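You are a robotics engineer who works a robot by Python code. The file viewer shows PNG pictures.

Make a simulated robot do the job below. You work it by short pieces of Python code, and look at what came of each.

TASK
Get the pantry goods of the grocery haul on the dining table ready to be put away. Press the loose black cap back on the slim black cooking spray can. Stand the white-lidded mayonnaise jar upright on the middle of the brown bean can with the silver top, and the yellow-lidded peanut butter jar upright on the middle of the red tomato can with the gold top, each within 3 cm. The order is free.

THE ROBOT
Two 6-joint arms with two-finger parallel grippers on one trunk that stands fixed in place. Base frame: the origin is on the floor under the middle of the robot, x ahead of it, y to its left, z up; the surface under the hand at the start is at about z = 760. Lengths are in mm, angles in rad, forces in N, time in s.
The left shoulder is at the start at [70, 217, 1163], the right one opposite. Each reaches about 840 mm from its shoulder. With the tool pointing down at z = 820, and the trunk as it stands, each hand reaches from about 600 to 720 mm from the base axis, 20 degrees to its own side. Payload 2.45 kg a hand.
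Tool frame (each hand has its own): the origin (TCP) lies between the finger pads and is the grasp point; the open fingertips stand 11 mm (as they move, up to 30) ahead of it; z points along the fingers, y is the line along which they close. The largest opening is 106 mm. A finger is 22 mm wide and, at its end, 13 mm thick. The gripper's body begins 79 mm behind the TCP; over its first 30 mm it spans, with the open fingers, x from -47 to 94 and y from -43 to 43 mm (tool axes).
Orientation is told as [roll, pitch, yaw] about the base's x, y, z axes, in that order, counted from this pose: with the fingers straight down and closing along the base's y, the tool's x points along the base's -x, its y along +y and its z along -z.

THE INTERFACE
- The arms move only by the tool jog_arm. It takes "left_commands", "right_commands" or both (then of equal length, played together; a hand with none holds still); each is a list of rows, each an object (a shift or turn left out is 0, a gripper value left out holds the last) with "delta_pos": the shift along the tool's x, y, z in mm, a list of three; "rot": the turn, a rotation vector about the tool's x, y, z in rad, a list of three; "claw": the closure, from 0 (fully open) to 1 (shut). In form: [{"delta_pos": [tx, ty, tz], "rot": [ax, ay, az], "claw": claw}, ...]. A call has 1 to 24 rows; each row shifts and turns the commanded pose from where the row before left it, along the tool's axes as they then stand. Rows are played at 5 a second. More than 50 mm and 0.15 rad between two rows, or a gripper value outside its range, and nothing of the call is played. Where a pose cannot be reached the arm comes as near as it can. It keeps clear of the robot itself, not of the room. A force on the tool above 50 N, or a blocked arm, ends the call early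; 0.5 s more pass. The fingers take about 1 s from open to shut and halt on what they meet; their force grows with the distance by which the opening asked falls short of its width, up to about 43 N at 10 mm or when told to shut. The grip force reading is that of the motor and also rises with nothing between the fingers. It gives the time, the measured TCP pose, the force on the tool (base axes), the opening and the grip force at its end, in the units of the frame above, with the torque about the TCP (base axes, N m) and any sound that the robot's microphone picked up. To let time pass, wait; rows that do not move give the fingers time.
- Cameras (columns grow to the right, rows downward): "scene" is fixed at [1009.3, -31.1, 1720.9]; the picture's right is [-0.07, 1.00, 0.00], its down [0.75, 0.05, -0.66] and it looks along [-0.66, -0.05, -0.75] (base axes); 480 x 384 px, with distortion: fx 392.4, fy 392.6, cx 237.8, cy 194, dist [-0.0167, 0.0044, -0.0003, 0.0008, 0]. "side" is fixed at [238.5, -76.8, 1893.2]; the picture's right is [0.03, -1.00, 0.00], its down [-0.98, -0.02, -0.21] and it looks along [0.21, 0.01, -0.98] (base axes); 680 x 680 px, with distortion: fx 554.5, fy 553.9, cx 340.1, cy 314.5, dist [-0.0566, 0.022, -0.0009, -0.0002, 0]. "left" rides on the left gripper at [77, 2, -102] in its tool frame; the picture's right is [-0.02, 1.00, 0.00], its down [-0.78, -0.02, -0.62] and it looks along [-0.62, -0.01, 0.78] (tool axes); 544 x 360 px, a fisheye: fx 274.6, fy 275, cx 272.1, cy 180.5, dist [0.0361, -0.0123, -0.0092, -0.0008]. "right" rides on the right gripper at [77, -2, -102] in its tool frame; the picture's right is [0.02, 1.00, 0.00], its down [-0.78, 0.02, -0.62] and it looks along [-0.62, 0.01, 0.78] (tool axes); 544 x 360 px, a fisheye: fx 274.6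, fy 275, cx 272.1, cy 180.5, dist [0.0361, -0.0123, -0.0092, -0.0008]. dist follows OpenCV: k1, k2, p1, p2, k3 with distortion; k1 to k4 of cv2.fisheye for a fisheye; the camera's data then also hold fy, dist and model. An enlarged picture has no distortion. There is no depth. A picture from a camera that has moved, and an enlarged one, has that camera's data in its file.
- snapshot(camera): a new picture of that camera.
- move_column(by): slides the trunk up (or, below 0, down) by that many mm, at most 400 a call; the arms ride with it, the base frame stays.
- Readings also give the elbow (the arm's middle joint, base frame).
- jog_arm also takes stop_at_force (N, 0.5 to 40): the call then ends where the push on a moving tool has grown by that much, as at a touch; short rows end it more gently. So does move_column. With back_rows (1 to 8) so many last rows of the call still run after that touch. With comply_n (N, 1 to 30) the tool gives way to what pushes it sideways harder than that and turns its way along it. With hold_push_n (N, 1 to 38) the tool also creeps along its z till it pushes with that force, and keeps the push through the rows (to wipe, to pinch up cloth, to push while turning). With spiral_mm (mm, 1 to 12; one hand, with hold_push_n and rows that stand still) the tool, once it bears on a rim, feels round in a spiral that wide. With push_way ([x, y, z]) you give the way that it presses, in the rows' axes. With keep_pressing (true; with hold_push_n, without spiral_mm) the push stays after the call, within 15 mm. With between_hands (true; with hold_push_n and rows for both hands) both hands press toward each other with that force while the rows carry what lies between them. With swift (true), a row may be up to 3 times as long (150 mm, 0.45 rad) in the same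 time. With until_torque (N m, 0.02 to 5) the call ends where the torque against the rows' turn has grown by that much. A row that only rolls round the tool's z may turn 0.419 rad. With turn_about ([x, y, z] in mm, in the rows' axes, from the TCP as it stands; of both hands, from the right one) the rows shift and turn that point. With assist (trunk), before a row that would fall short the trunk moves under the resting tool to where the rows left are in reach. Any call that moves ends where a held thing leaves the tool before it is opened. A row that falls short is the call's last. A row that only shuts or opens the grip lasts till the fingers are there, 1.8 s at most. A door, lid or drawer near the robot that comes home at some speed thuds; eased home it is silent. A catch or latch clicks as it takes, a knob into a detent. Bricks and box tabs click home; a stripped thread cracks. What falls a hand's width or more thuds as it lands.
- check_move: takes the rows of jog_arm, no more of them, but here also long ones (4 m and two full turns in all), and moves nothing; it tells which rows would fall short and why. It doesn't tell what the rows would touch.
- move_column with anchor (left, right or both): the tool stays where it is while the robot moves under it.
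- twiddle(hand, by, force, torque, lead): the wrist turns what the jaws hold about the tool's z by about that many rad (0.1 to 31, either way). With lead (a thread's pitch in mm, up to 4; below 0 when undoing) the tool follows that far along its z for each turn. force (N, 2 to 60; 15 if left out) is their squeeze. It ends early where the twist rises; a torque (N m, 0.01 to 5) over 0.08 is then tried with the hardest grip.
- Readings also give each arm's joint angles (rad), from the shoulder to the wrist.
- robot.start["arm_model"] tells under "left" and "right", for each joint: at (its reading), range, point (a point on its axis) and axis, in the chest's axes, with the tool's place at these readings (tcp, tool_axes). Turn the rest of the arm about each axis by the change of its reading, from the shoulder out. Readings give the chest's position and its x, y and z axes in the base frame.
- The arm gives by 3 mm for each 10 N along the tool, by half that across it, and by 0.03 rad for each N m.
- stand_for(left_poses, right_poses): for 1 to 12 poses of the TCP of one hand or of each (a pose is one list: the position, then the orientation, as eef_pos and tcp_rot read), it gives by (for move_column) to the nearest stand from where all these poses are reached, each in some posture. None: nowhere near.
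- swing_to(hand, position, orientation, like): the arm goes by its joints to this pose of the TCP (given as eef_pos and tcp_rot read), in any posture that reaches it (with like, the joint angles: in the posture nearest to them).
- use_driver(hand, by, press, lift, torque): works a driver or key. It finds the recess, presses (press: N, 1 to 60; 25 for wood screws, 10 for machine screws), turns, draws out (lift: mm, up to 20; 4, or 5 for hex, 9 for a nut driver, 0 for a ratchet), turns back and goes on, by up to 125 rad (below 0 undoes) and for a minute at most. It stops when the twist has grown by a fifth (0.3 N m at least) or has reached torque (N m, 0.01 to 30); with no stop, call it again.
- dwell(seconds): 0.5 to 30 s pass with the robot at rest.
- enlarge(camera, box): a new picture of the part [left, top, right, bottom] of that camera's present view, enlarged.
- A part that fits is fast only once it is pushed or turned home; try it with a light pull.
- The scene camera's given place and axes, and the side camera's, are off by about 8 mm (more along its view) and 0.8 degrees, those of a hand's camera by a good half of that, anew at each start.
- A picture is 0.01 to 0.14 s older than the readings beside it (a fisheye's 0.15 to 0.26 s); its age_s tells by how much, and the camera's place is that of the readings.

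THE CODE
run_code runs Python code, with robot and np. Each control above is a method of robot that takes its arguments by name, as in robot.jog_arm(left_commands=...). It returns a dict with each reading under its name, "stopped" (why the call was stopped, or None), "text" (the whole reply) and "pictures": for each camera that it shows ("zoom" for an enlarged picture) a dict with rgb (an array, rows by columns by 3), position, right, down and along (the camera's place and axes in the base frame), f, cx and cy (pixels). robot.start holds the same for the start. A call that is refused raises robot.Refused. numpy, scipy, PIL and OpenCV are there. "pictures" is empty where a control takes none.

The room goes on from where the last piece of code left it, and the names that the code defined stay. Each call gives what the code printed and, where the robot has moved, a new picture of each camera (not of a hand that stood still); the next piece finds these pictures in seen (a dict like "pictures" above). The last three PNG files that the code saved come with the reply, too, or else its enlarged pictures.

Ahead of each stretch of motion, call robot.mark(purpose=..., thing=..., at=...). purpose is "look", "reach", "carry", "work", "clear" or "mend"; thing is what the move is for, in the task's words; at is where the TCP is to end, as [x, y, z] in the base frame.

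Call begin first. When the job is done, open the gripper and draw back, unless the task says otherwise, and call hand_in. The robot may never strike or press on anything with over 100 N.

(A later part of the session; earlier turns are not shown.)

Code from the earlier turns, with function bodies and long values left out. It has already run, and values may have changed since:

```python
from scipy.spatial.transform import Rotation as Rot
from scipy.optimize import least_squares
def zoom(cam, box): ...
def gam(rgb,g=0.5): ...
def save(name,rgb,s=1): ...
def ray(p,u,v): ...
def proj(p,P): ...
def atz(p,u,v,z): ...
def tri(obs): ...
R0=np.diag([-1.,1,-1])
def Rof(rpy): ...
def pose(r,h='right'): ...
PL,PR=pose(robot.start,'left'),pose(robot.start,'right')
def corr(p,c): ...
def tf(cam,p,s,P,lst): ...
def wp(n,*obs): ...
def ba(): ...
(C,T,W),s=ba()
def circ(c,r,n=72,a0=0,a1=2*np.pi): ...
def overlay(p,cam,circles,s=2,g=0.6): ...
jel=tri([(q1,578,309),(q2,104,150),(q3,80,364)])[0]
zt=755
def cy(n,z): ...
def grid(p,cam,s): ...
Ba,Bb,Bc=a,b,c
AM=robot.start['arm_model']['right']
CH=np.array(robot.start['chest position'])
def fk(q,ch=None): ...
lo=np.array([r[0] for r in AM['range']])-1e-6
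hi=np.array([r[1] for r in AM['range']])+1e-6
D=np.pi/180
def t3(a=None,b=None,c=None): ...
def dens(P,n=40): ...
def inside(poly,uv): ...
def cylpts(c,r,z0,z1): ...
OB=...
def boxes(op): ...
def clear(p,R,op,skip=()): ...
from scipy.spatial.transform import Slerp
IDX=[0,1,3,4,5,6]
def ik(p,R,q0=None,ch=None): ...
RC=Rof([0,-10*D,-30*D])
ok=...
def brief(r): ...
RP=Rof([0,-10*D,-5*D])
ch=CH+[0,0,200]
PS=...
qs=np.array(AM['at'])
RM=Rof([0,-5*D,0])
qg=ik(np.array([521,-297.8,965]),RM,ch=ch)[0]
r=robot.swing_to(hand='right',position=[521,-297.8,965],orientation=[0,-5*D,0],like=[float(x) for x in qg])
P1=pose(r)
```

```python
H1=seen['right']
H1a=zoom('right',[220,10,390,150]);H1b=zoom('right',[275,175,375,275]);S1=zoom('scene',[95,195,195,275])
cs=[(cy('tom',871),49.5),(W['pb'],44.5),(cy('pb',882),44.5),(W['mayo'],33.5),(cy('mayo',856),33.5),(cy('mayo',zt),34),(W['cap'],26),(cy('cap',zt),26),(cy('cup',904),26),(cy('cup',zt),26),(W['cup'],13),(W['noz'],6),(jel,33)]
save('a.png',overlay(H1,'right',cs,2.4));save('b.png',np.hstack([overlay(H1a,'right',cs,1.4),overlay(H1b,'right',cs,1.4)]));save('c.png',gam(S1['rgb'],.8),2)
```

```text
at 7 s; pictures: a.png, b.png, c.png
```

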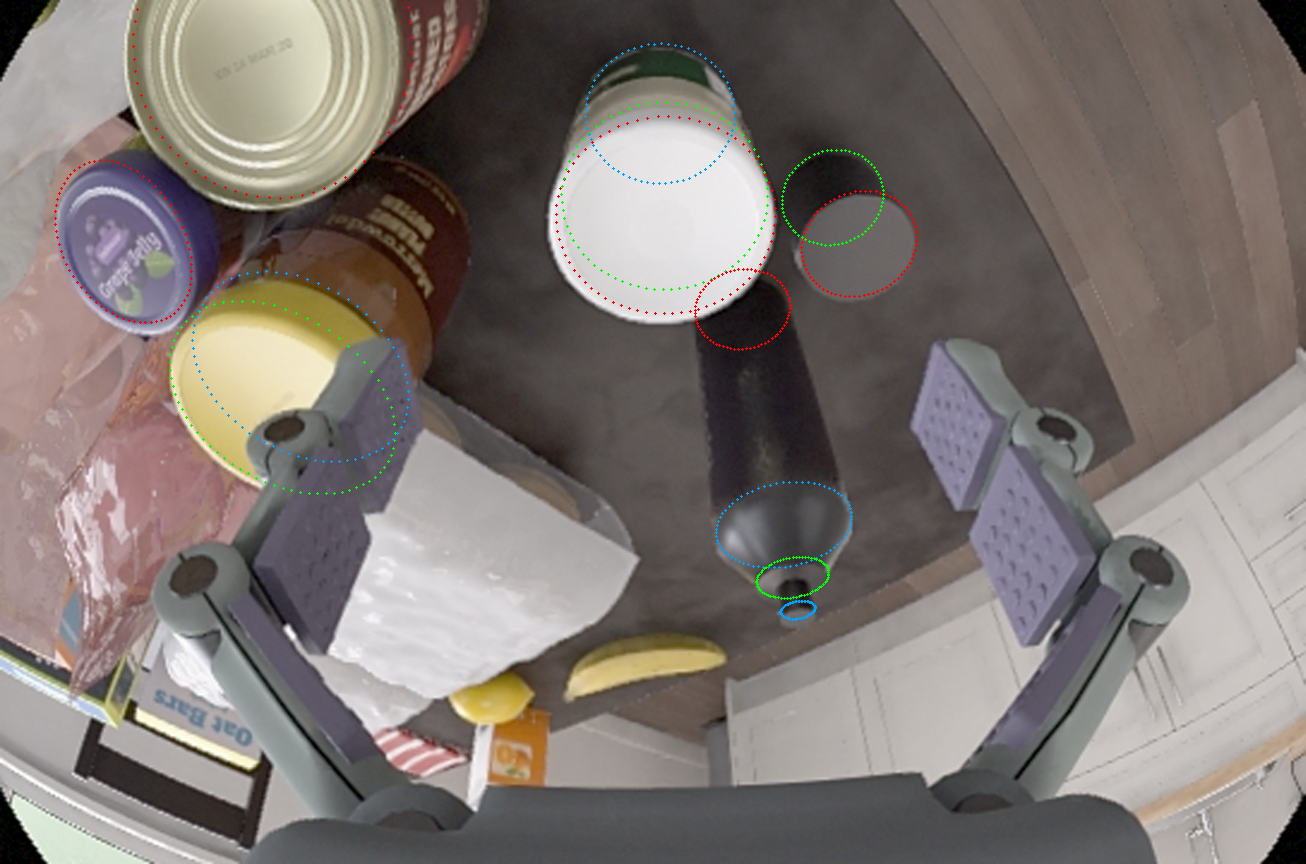

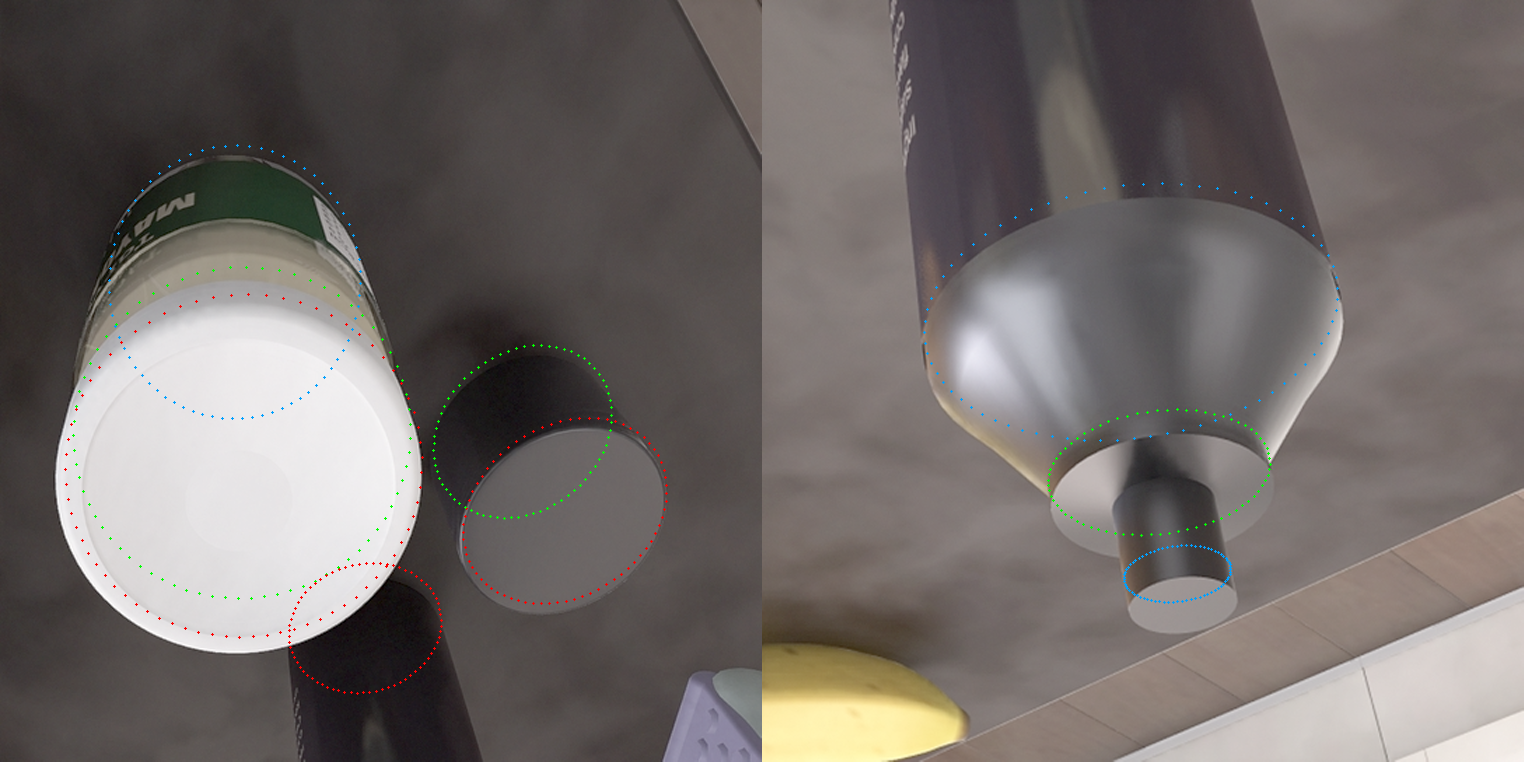

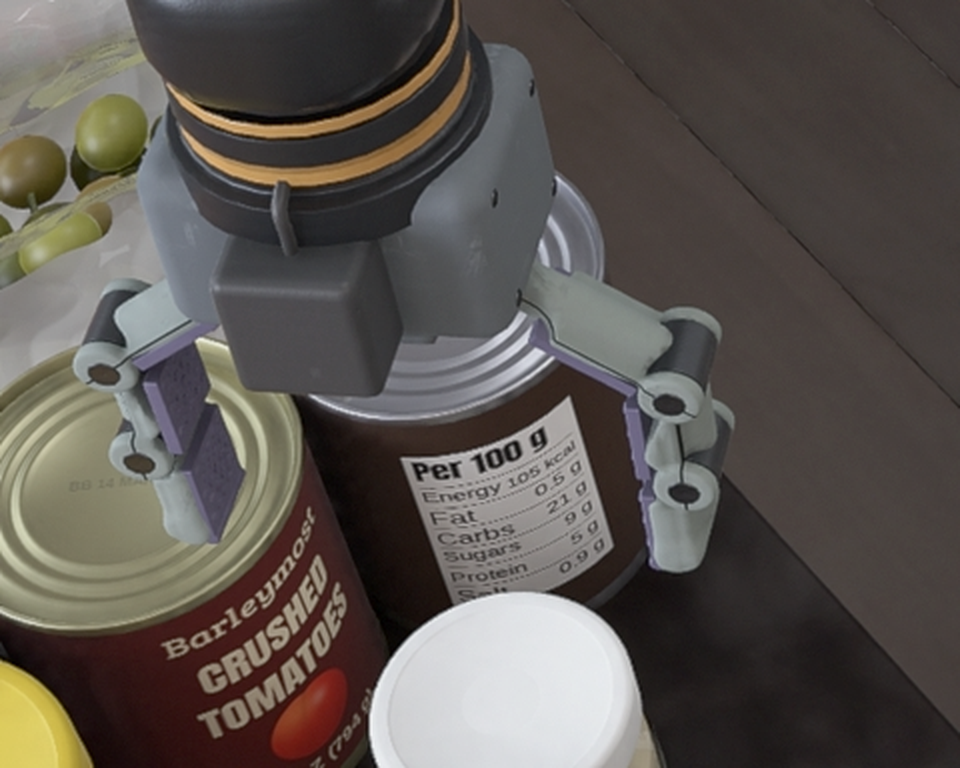

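```python
tf('scene',S1,2,P1,[('B',-1,-1,104,374),('A',-1,-1,139,463),('B',-1,1,669,404),('A',-1,1,684,493),('U',-1,1,494,197),('U',1,1,532,88),('L',-1,1,519,298),('L',1,1,555,185)])
wp('noz',('right',H1b,1183-762,604,1.4));wp('cup',('right',H1b,1163-762,497,1.4));wp('cap',('right',H1a,563,523,1.4));wp('mayo',('right',H1a,239,498,1.4));wp('tom',('right',H1,255,60,2.4))
(C,T,W),s=ba()
for d in (C,T,W):
    for k,v in d.items(): print(k,v)
print(np.linalg.norm(s.fun[:-24].reshape(-1,3),axis=1).round(1), s.fun[-24:].round(1))
def path(pts,Rs,n,rad=30,ease=(1,1)):
    # polyline with rounded corners, eased; returns n poses
    pts=[np.array(p,float) for p in pts];Q=[pts[0]];U=[0.]
    for i in range(1,len(pts)-1):
        a,b,c=pts[i-1:i+2];la,lc=np.linalg.norm(a-b),np.linalg.norm(c-b)
        rr=rad[i-1] if hasattr(rad,'__len__') else rad
        fa,fc=min(rr/la,.5 if i>1 else .95),min(rr/lc,.499 if i<len(pts)-2 else .95)
        for t in np.linspace(0,1,15):
            Q.append((1-t)**2*(b+(a-b)*fa)+2*t*(1-t)*b+t*t*(b+(c-b)*fc));U.append((1-t)**2*(i-fa)+2*t*(1-t)*i+t*t*(i+fc))
    Q.append(pts[-1]);U.append(len(pts)-1.);Q=np.array(Q)
    S=np.r_[0,np.cumsum(np.linalg.norm(np.diff(Q,axis=0),axis=1))]
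    t=(np.arange(n)+.5)/n;w=np.ones(n)
    if ease[0]: w*=np.sin(np.pi/2*np.minimum(1,t/.3))
    if ease[1]: w*=np.sin(np.pi/2*np.minimum(1,(1-t)/.35))
    s=np.cumsum(w)/w.sum()*S[-1]
    if isinstance(Rs,np.ndarray): Rs=[Rs]*len(pts)
    sl=Slerp(np.arange(len(pts)),Rot.from_matrix(np.array(Rs)))
    return [(np.array([np.interp(x,S,Q[:,k]) for k in range(3)]),sl(min(np.interp(x,S,U),len(pts)-1)).as_matrix()) for x in s]
def rows(cur,poses,claw=None):
    p,R=cur;out=[]
    for i,(p2,R2) in enumerate(poses):
        d={'delta_pos':[float(x) for x in R.T@(p2-p)],'rot':[float(x) for x in Rot.from_matrix(R.T@R2).as_rotvec()]}
        c=claw[i] if hasattr(claw,'__len__') else claw
        if c is not None: d['claw']=float(c)
        out.append(d);p,R=p2,R2
    return out
def go(poses,claw=None,**k):
    global cur,r
    r=robot.jog_arm(right_commands=rows(cur,poses,claw),**k);brief(r)
    cur=poses[-1] if r['stopped'] is None else pose(r)
    return r
def chk(poses,c=None): print(robot.check_move(right_commands=rows(cur if c is None else c,poses))['text'])
cur=(np.array([521,-297.8,965.]),RM)
gM=np.array([W['mayo'][0],W['mayo'][1],W['mayo'][2]-1])
ps=path([cur[0],gM+[0,0,35],gM],RM,7);chk(ps);print(gM)
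```

```text
scene [-0.002 -0.008  0.006  0.859 -1.642 -6.807]
side [-0.002 -0.004  0.001 -0.979  2.68   5.642]
left [-0.006 -0.002 -0.001 -2.003 -0.294 -6.808]
right [ 0.001 -0.003  0.012 -1.643  1.974  4.395]
A [ 12.296  65.728 -20.963]
B [ 12.248  66.568 -53.039]
U [  16.935   39.321 -125.21 ]
L [ 17.077  39.349 -92.967]
bean [ 390.594 -349.427  873.396]
cap [ 566.464 -211.61   808.335]
cup [ 634.139 -251.047  930.123]
mayo [ 527.87  -297.985  873.869]
noz [ 634.404 -250.961  943.357]
pb [ 577.617 -432.917  900.88 ]
tom [ 463.489 -417.89   873.776]
[0.5 0.2 0.3 0.1 0.2 0.2 0.4 0.2 0.3 0.3 0.6 0.9 0.2 0.5 0.3 0.5 0.2 0.2 0.2 0.1 0.5 0.1 0.4 0.1 0.9 0.5 0.4 0.4 0.6 0.9 0.3 0.4 0.3 0.1 0.6 0.4 0.2
 0.6 0.4 0.4 0.1 0.5 0.5 0.4 0.4 0.8 0.5 0.2 0.8 0.3 0.9 0.9 1.4 0.3 0.5 0.7 0.6 0.8 0.8 0.6 0.5 0.7 0.3 0.1 0.6 1.1] [-0.2 -0.8  0.6  0.1 -0.3 -0.7 -0.2 -0.4  0.1 -0.2  0.4  0.6 -1.1 -0.3 -0.2 -0.6 -0.1 -1.2  0.2 -0.5  2.3 -0.5  0.6  0.8]
every row is in reach
[ 527.87  -297.985  872.869]
at 7 s; pictures: scene, side
```

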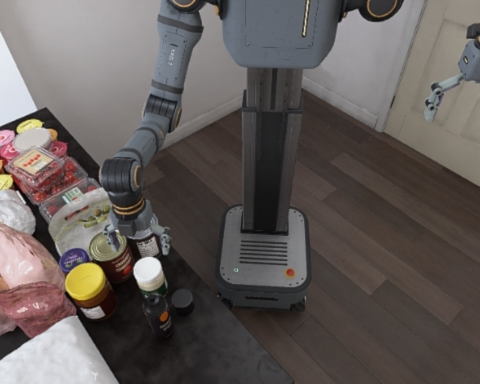

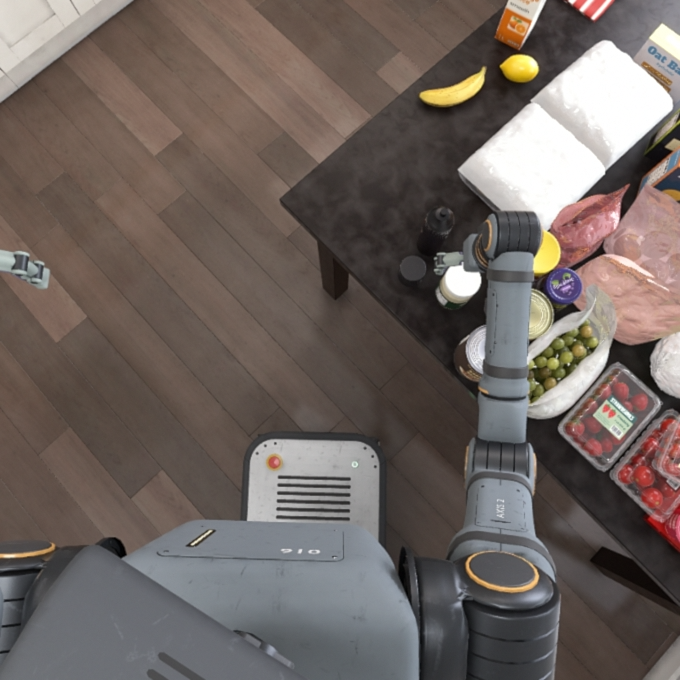

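```python
gM=np.array([527.3,-297.6,871.])
robot.mark(purpose='reach',thing='white-lidded mayonnaise jar',at=gM.tolist())
ps=path([cur[0],gM+[0,0,35],gM],RM,7)
go(ps,claw=0.15)
if r['stopped'] is None and np.linalg.norm(pose(r)[0]-gM)<4:
    go([cur],claw=0.55)
a=zoom('scene',[100,235,200,315]);save('a.png',gam(a['rgb'],.8),2)
```

```text
t 8.6 stop None pos [527.5, -298.1, 871.7] rot [0.001, -0.087, -0.003] F [-0.7, 0.4, 0.4] T [-0.01, -0.02, 0.01] open 90.0 grip 0.0
t 9.5 stop None pos [527.4, -298.0, 871.2] rot [-0.001, -0.087, -0.003] F [0.4, -0.9, 0.7] T [-0.02, -0.03, -0.03] open 67.6 grip 43.7
at 10 s; pictures: scene, right, side, a.png
```

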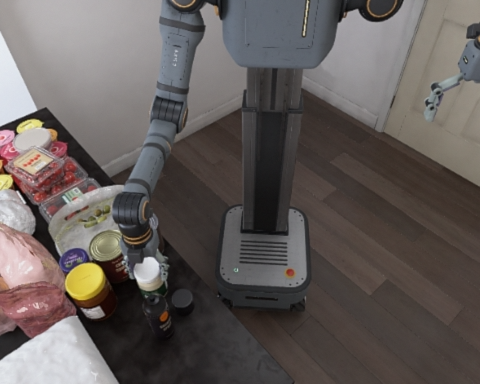

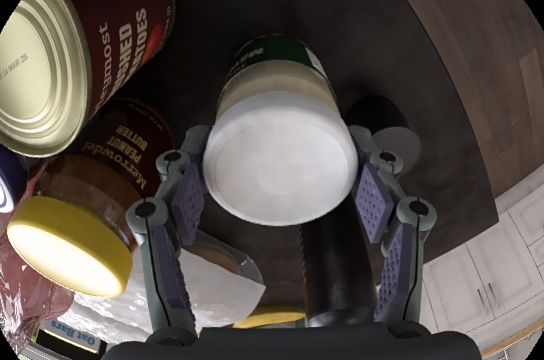

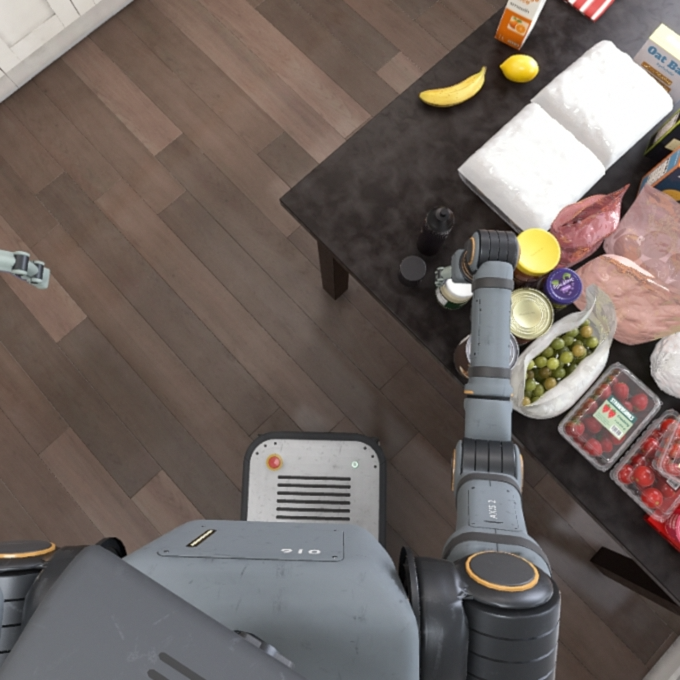

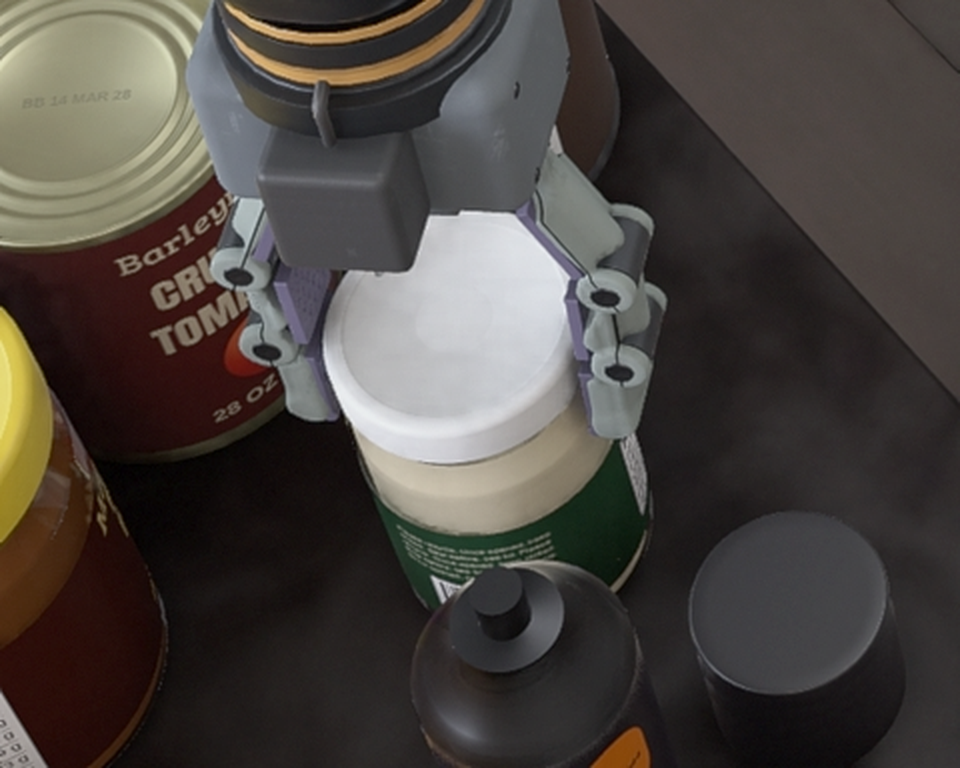

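```python
H2=seen['right'];H2a=zoom('right',[0,170,150,310])
tM=np.array([390.3,-348.8,988.])
ps=path([cur[0],[520,-297,1018],[tM[0]+4,tM[1]+2,1022],tM+[0,0,11]],RM,18,rad=[55,14])
t=robot.check_move(right_commands=rows(cur,ps))['text'];print(t)
for p,R in ps: print(p.round(), 'bottom',round(p[2]-115),'gap bean',round(np.hypot(*(p-W['bean'])[:2])-86),'gap tom',round(np.hypot(*(p-W['tom'])[:2])-86))
if 'every row' in t:
    robot.mark(purpose='carry',thing='white-lidded mayonnaise jar',at=tM.tolist())
    go(ps)
    a=zoom('scene',[85,165,185,265]);save('a.png',gam(a['rgb'],.8),2)
    b=zoom('left',[0,20,90,110]);save('b.png',gam(b['rgb'],.8),1.5)
```

```text
every row is in reach
[ 527. -298.  874.] bottom 759 gap bean 60 gap tom 50
[ 527. -298.  883.] bottom 768 gap bean 60 gap tom 50
[ 526. -297.  896.] bottom 781 gap bean 59 gap tom 50
[ 525. -297.  914.] bottom 799 gap bean 58 gap tom 49
[ 524. -297.  933.] bottom 818 gap bean 57 gap tom 49
[ 523. -297.  954.] bottom 839 gap bean 56 gap tom 49
[ 521. -297.  974.] bottom 859 gap bean 55 gap tom 48
[ 515. -299.  994.] bottom 879 gap bean 48 gap tom 43
[ 503. -304. 1009.] bottom 894 gap bean 35 gap tom 35
[ 485. -311. 1017.] bottom 902 gap bean 16 gap tom 23
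[ 467. -318. 1020.] bottom 905 gap bean -4 gap tom 14
[ 447. -326. 1020.] bottom 905 gap bean -24 gap tom 8
[ 429. -333. 1021.] bottom 906 gap bean -44 gap tom 6
[ 412. -340. 1021.] bottom 906 gap bean -63 gap tom 8
[ 398. -346. 1019.] bottom 904 gap bean -78 gap tom 12
[ 392. -348. 1009.] bottom 894 gap bean -84 gap tom 14
[ 391. -349. 1002.] bottom 887 gap bean -85 gap tom 14
[ 390. -349.  999.] bottom 884 gap bean -85 gap tom 15
t 14.3 stop None pos [389.7, -349.4, 998.2] rot [0.001, -0.087, -0.003] F [0.5, 0.7, -5.2] T [0.0, -0.03, -0.01] open 67.6 grip 43.3
at 14 s; pictures: scene, right, side, a.png, b.png
```

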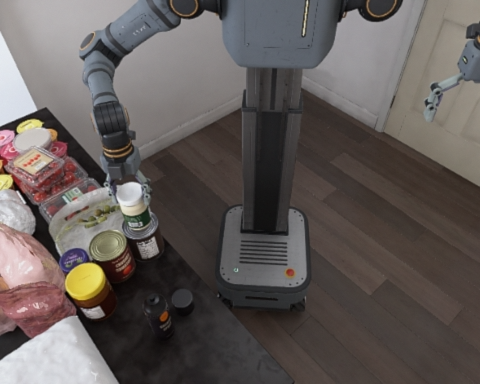

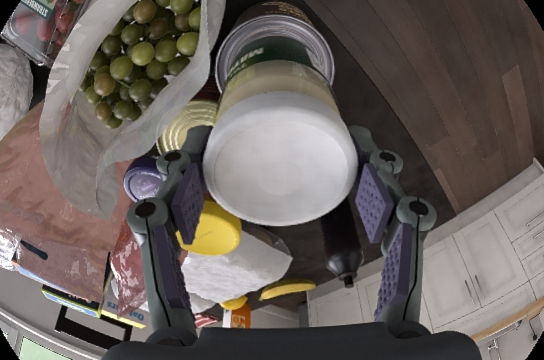

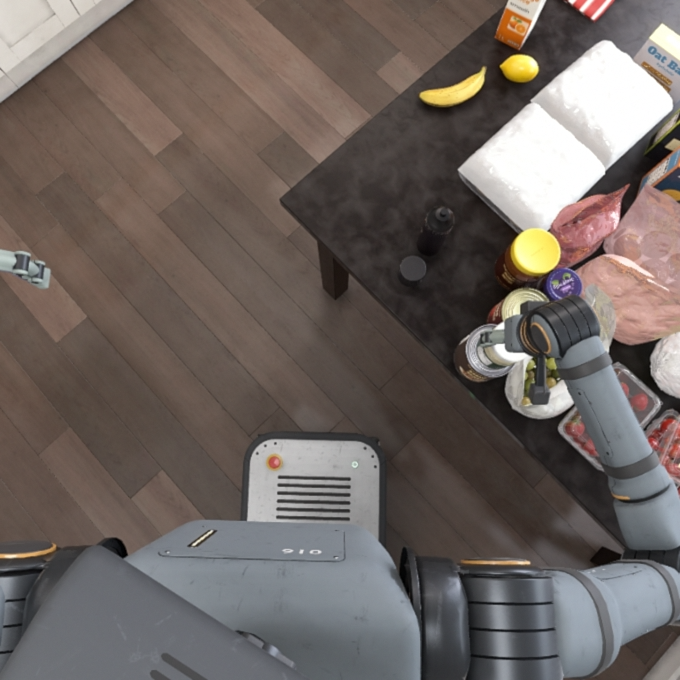

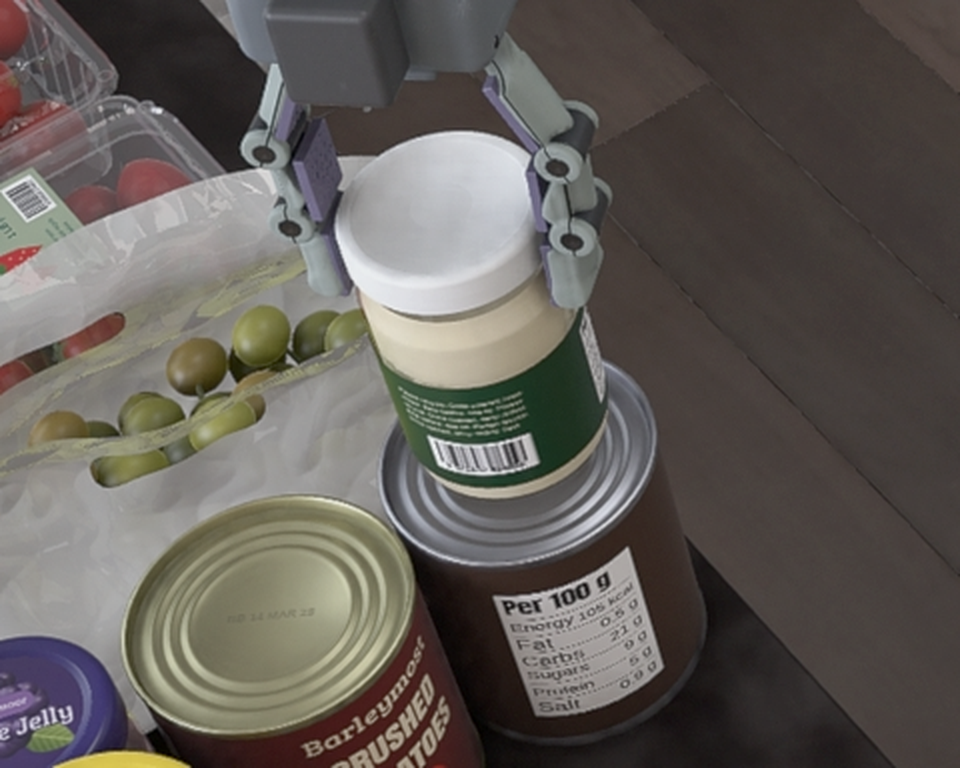

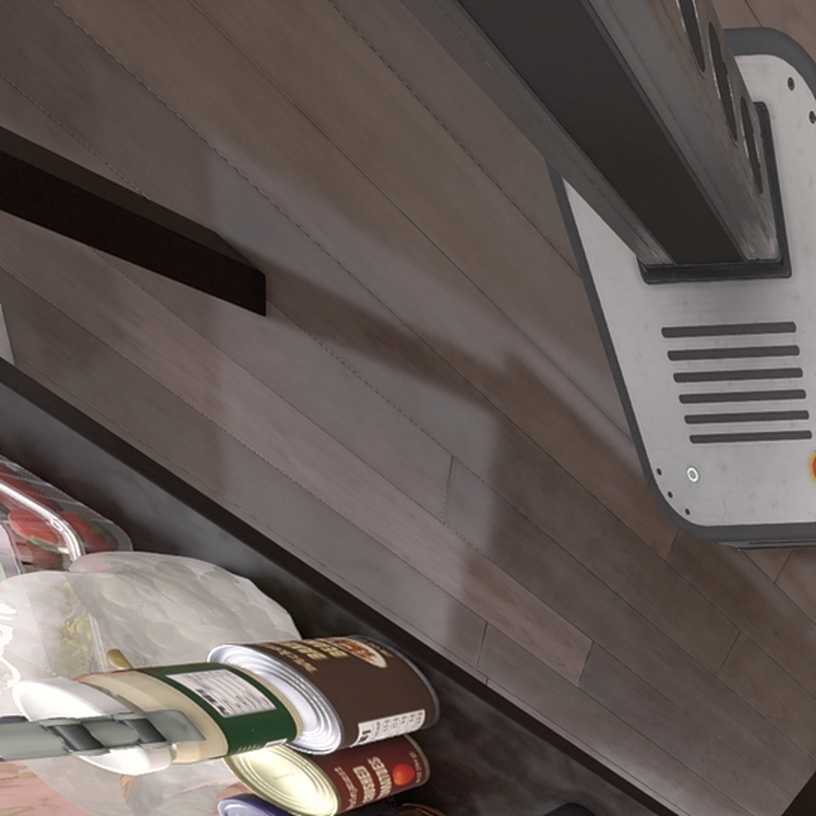

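```python
robot.mark(purpose='carry',thing='white-lidded mayonnaise jar',at=tM.tolist())
ps=[(cur[0]+[0,0,-d],RM) for d in np.cumsum([3,3,2,2,2,2,2,2,2])]
go(ps,stop_at_force=4);print(r['text'])
a=zoom('scene',[85,165,185,265]);save('a.png',gam(a['rgb'],.8),2)
```

```text
t 16.2 stop stopped in row 7 (right hand): the force on the tool changed by as much as was asked; the commanded pose now lies on the row's line, as far along as the tool got pos [390.3, -349.2, 988.1] rot [0.001, -0.085, -0.003] F [0.3, -0.4, -4.6] T [-0.02, -0.01, 0.01] open 67.6 grip 42.9
clock: 16.2
left_eef_pos: [403.3, 336.6, 1278.0]
left_tcp_rot: [0.001, 0.003, 0.0]
left_contact_force: [0.1, 0.1, -1.2]
left_wrist_torque: [0.01, -0.01, -0.02]
left_opening: 105.8
left_finger_force: 0.1
left_joint angles: [0.007, 2.4, 0.0, 2.039, 2.346, -1.237, 0.328]
left_elbow: [99.4, 417.1, 1583.4]
right_eef_pos: [390.3, -349.2, 988.1]
right_tcp_rot: [0.001, -0.085, -0.003]
right_contact_force: [0.3, -0.4, -4.6]
right_wrist_torque: [-0.02, -0.01, 0.01]
right_opening: 67.6
right_finger_force: 42.9
right_joint angles: [-0.199, 0.949, 0.0, 2.093, 0.895, -1.602, 0.419]
right_elbow: [64.6, -460.5, 1186.1]
right joints allow a turn about the tool's z of: [2.443, -3.316]
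trunk travel left (down, up): [-835.0, 105.0]
chest position: [2.6, -0.5, 1362.5]
chest axes: [[1.0, 0.0, -0.0027], [0.0, 1.0, 0.0007], [0.0027, -0.0007, 1.0]]
stopped in row 7 (right hand): the force on the tool changed by as much as was asked; the commanded pose now lies on the row's line, as far along as the tool got
at 16 s; pictures: scene, right, side, a.png
```

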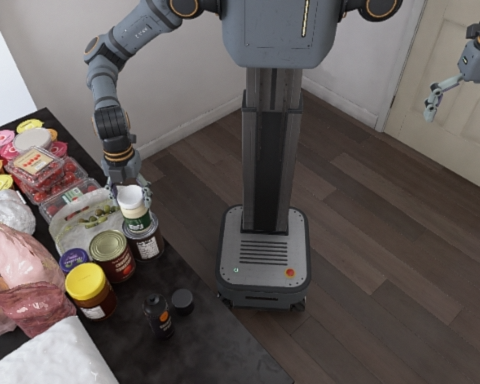

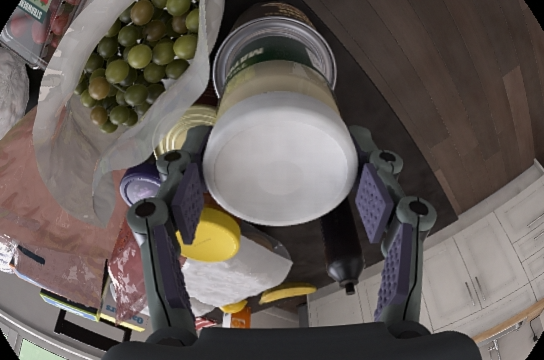

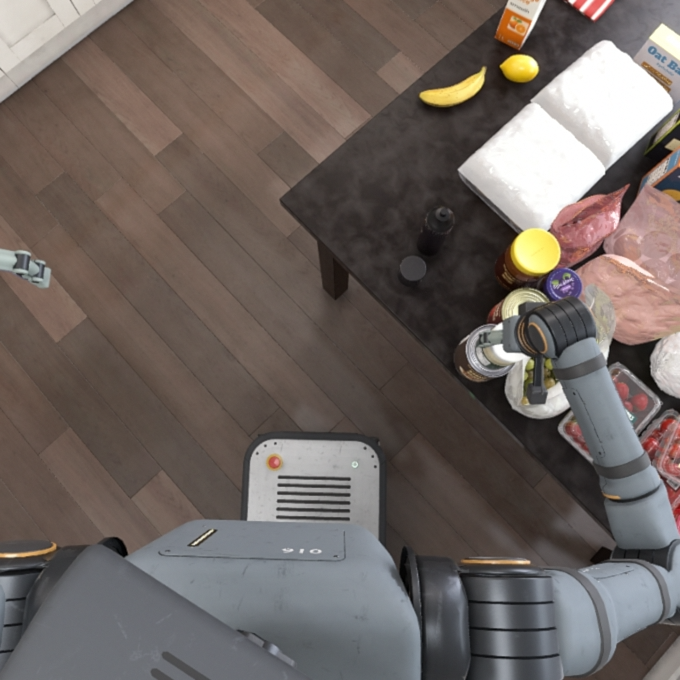

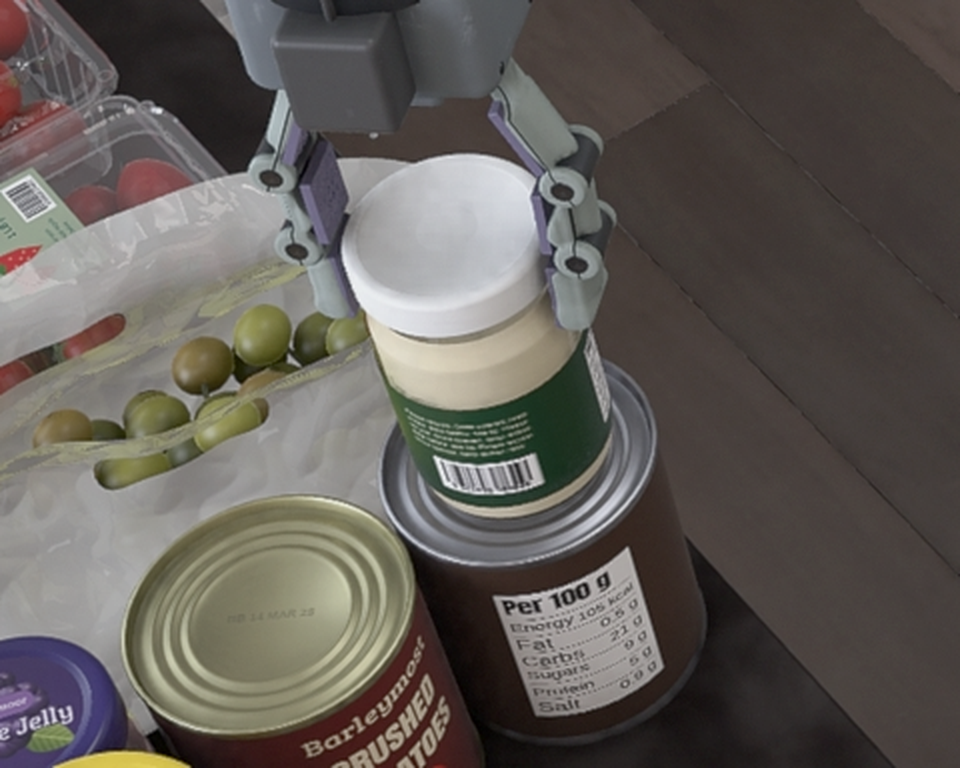

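```python
b=zoom('scene',[0,175,170,345])
d=np.abs(b['rgb'].astype(int)-Bb['rgb'].astype(int)).clip(0,85).astype(np.uint8)*3
save('a.png',d,2)
c=zoom('left',[0,60,60,105]);save('b.png',gam(c['rgb'],.9),1.6)
e=zoom('right',[150,0,350,130]);save('c.png',gam(e['rgb'],.8),1.6)
```

```text
at 16 s; pictures: a.png, b.png, c.png
```

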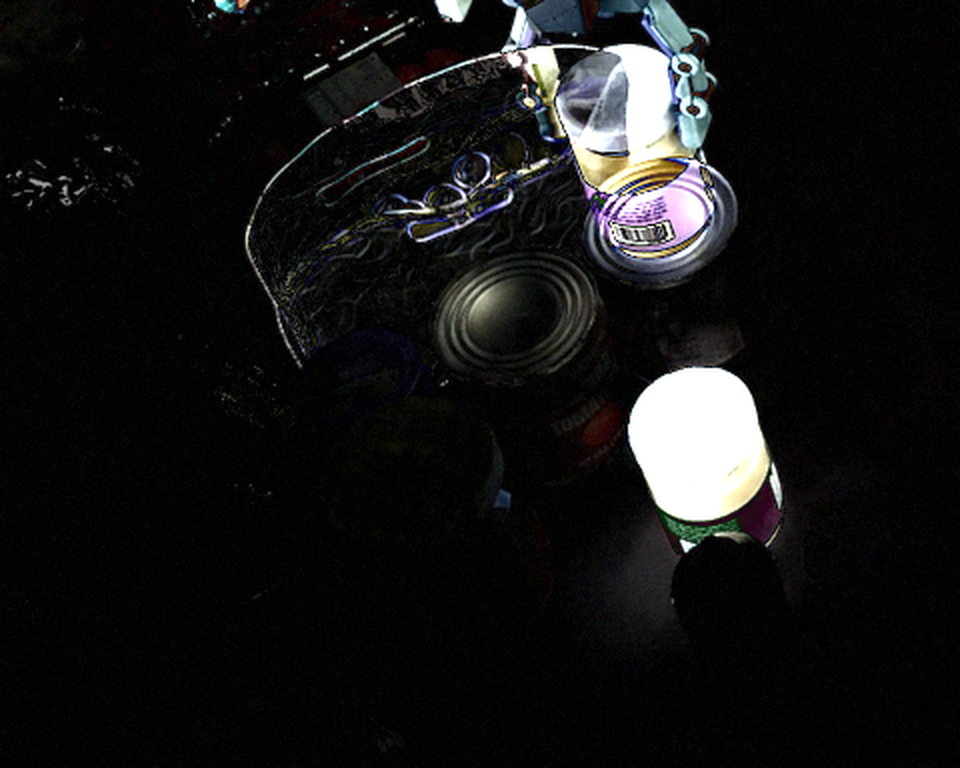

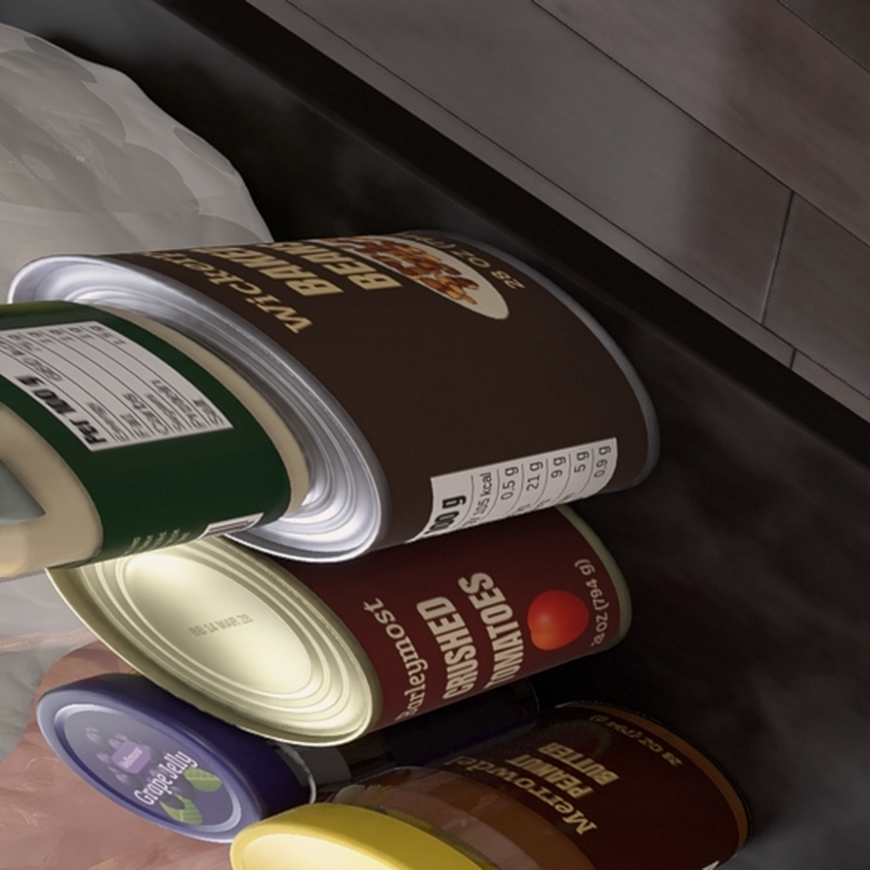

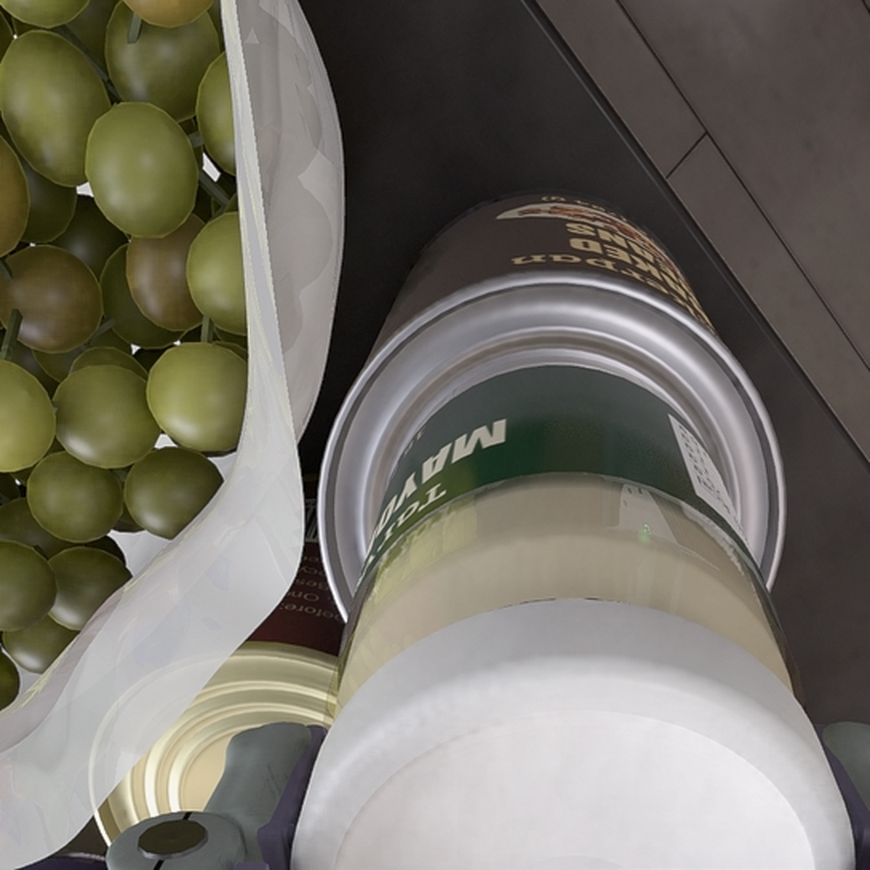

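```python
cur=(np.array([390.3,-348.8,988.3]),RM)
robot.mark(purpose='carry',thing='white-lidded mayonnaise jar',at=[390.3,-348.8,987])
go([(cur[0]+[0,0,-1.6],RM)])
gP=np.array([576.3,-432.6,894.])
if r['right_contact_force'][2]>-3:
    robot.mark(purpose='clear',thing='white-lidded mayonnaise jar',at=[390.3,-348.8,987])
    go([cur],claw=0.0)
    ps=path([cur[0],[392,-349,1040],[555,-428,1025],gP+[0,0,55]],[RM,RM,RP,RP],14,rad=[25,45])
    t=robot.check_move(right_commands=rows(cur,ps))['text'];print(t)
    OB['mayo']=cylpts(W['bean'],36,873,991)
    print([clear(p,R,106) for p,R in ps])
    if 'every row' in t and r['right_opening']>100:
        robot.mark(purpose='reach',thing='yellow-lidded peanut butter jar',at=gP.tolist())
        go(ps)
        H3=robot.snapshot(camera='right')['pictures']['right'];P3=pose(r)
        cs=[(W['pb'],44.5),(cy('pb',883),44.5),(cy('tom',873),49.5),(jel+[1,0,1],33),(W['cap'],26),(W['cup'],13)]
        save('a.png',overlay(H3,'right',cs,2.4))
        S3=zoom('scene',[30,195,150,305]);save('b.png',gam(S3['rgb'],.8),2)
```

```text
t 16.6 stop None pos [391.3, -348.6, 987.9] rot [-0.001, -0.085, -0.003] F [-1.1, -1.0, -2.2] T [0.01, -0.01, 0.01] open 67.6 grip 42.7
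t 17.6 stop None pos [390.2, -348.7, 986.7] rot [-0.001, -0.085, -0.003] F [-0.1, 0.2, -0.3] T [0.0, -0.01, -0.02] open 105.8 grip 0.1
every row is in reach
[{'mayo': 16}, {'mayo': 17}, {'mayo': 30}, {'mayo': 36}, {'mayo': 36}, {'mayo': 44}, {}, {}, {}, {}, {'red': 51}, {'red': 38, 'pb': 53}, {'red': 30, 'jel': 58, 'pb': 41}, {'red': 28, 'jel': 54, 'pb': 37}]
t 20.9 stop None pos [574.6, -431.7, 950.4] rot [0.002, -0.172, -0.089] F [0.4, -0.1, -0.5] T [0.0, -0.02, -0.04] open 105.8 grip 0.0
at 21 s; pictures: scene, right, side, a.png, b.png
```

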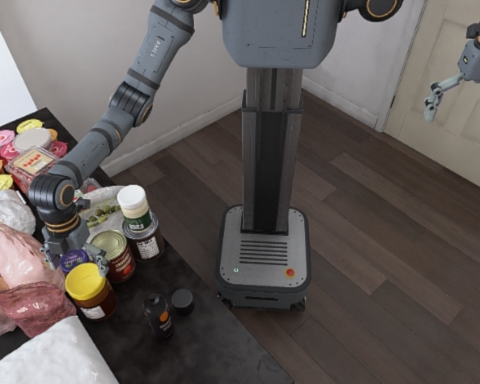

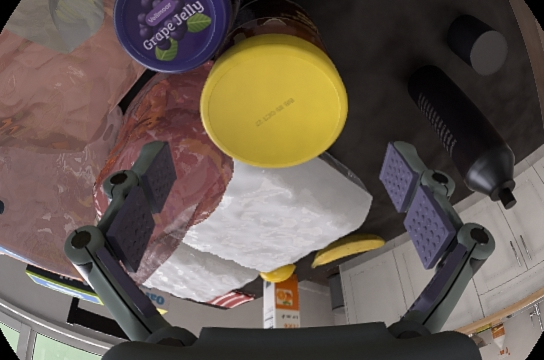

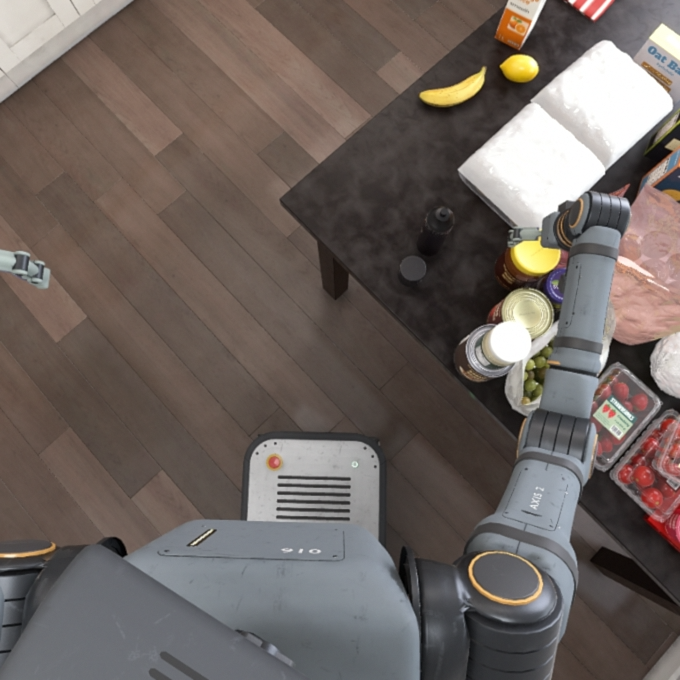

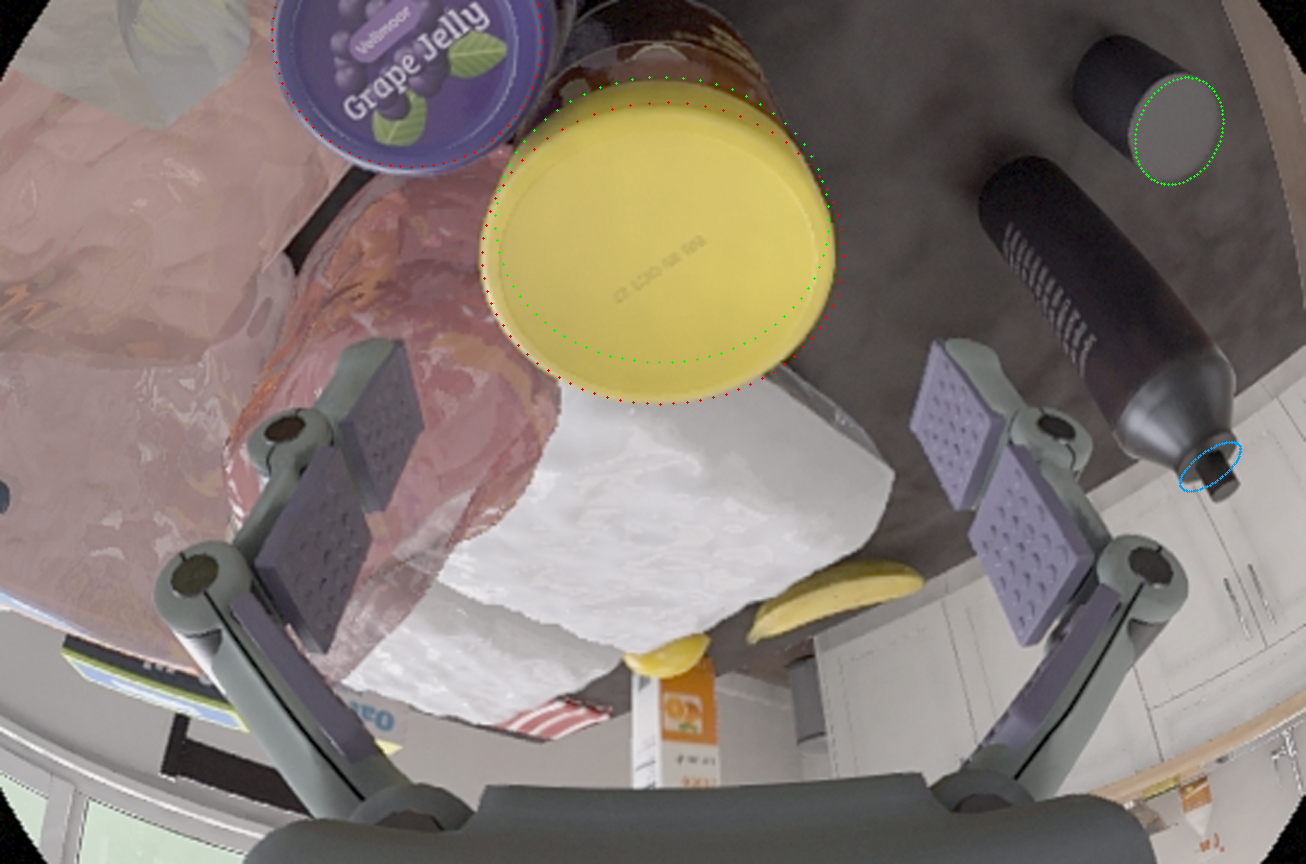

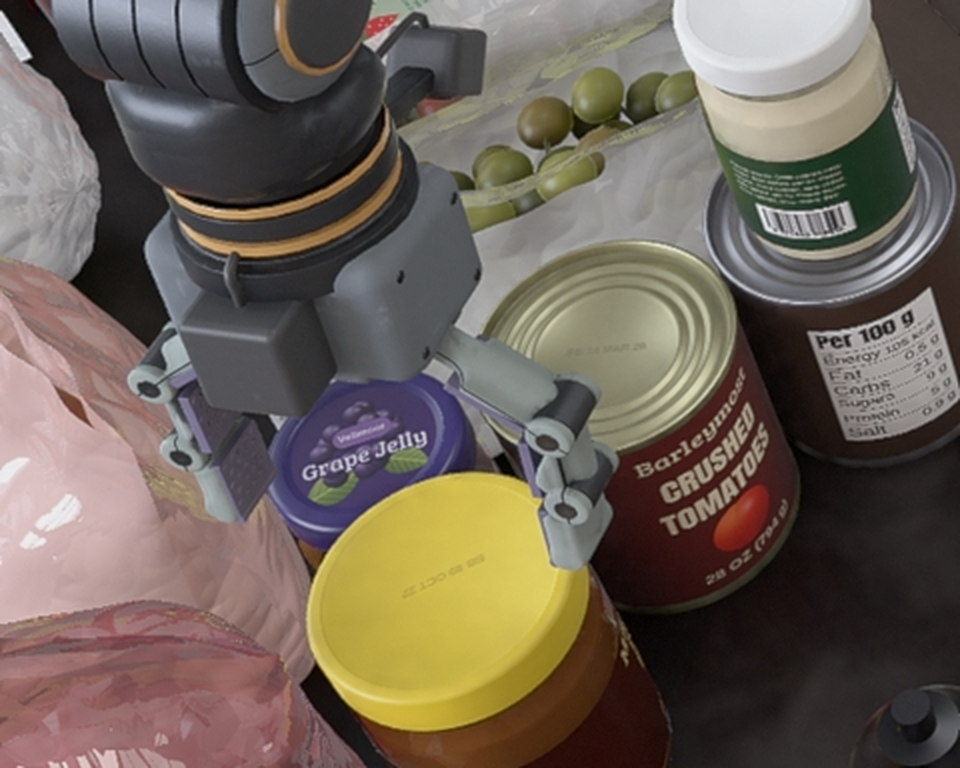

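```python
H3a=zoom('right',[460,140,530,215]);H3b=zoom('right',[440,10,515,85]);H3c=zoom('right',[195,20,355,175])
gP=np.array([576.6,-433.2,894.])
robot.mark(purpose='reach',thing='yellow-lidded peanut butter jar',at=gP.tolist())
go(path([cur[0],gP],RP,6))
if r['stopped'] is None and np.linalg.norm(pose(r)[0]-gP)<4 and np.linalg.norm(r['right_contact_force'])<3:
    go([cur],claw=0.4)
a=zoom('scene',[35,230,145,325]);save('a.png',gam(a['rgb'],.8),2)
save('b.png',np.hstack([gam(x['rgb'],.7) for x in (H3a,H3b,H3c)]))
```

```text
t 22.5 stop None pos [576.6, -432.6, 895.8] rot [0.0, -0.172, -0.089] F [-0.2, 0.8, 0.3] T [-0.03, -0.01, -0.02] open 105.8 grip 0.0
t 23.5 stop None pos [576.1, -433.3, 894.7] rot [-0.004, -0.173, -0.085] F [0.7, -1.6, 2.6] T [-0.05, -0.03, 0.0] open 88.7 grip 42.9
at 24 s; pictures: scene, right, side, a.png, b.png
```

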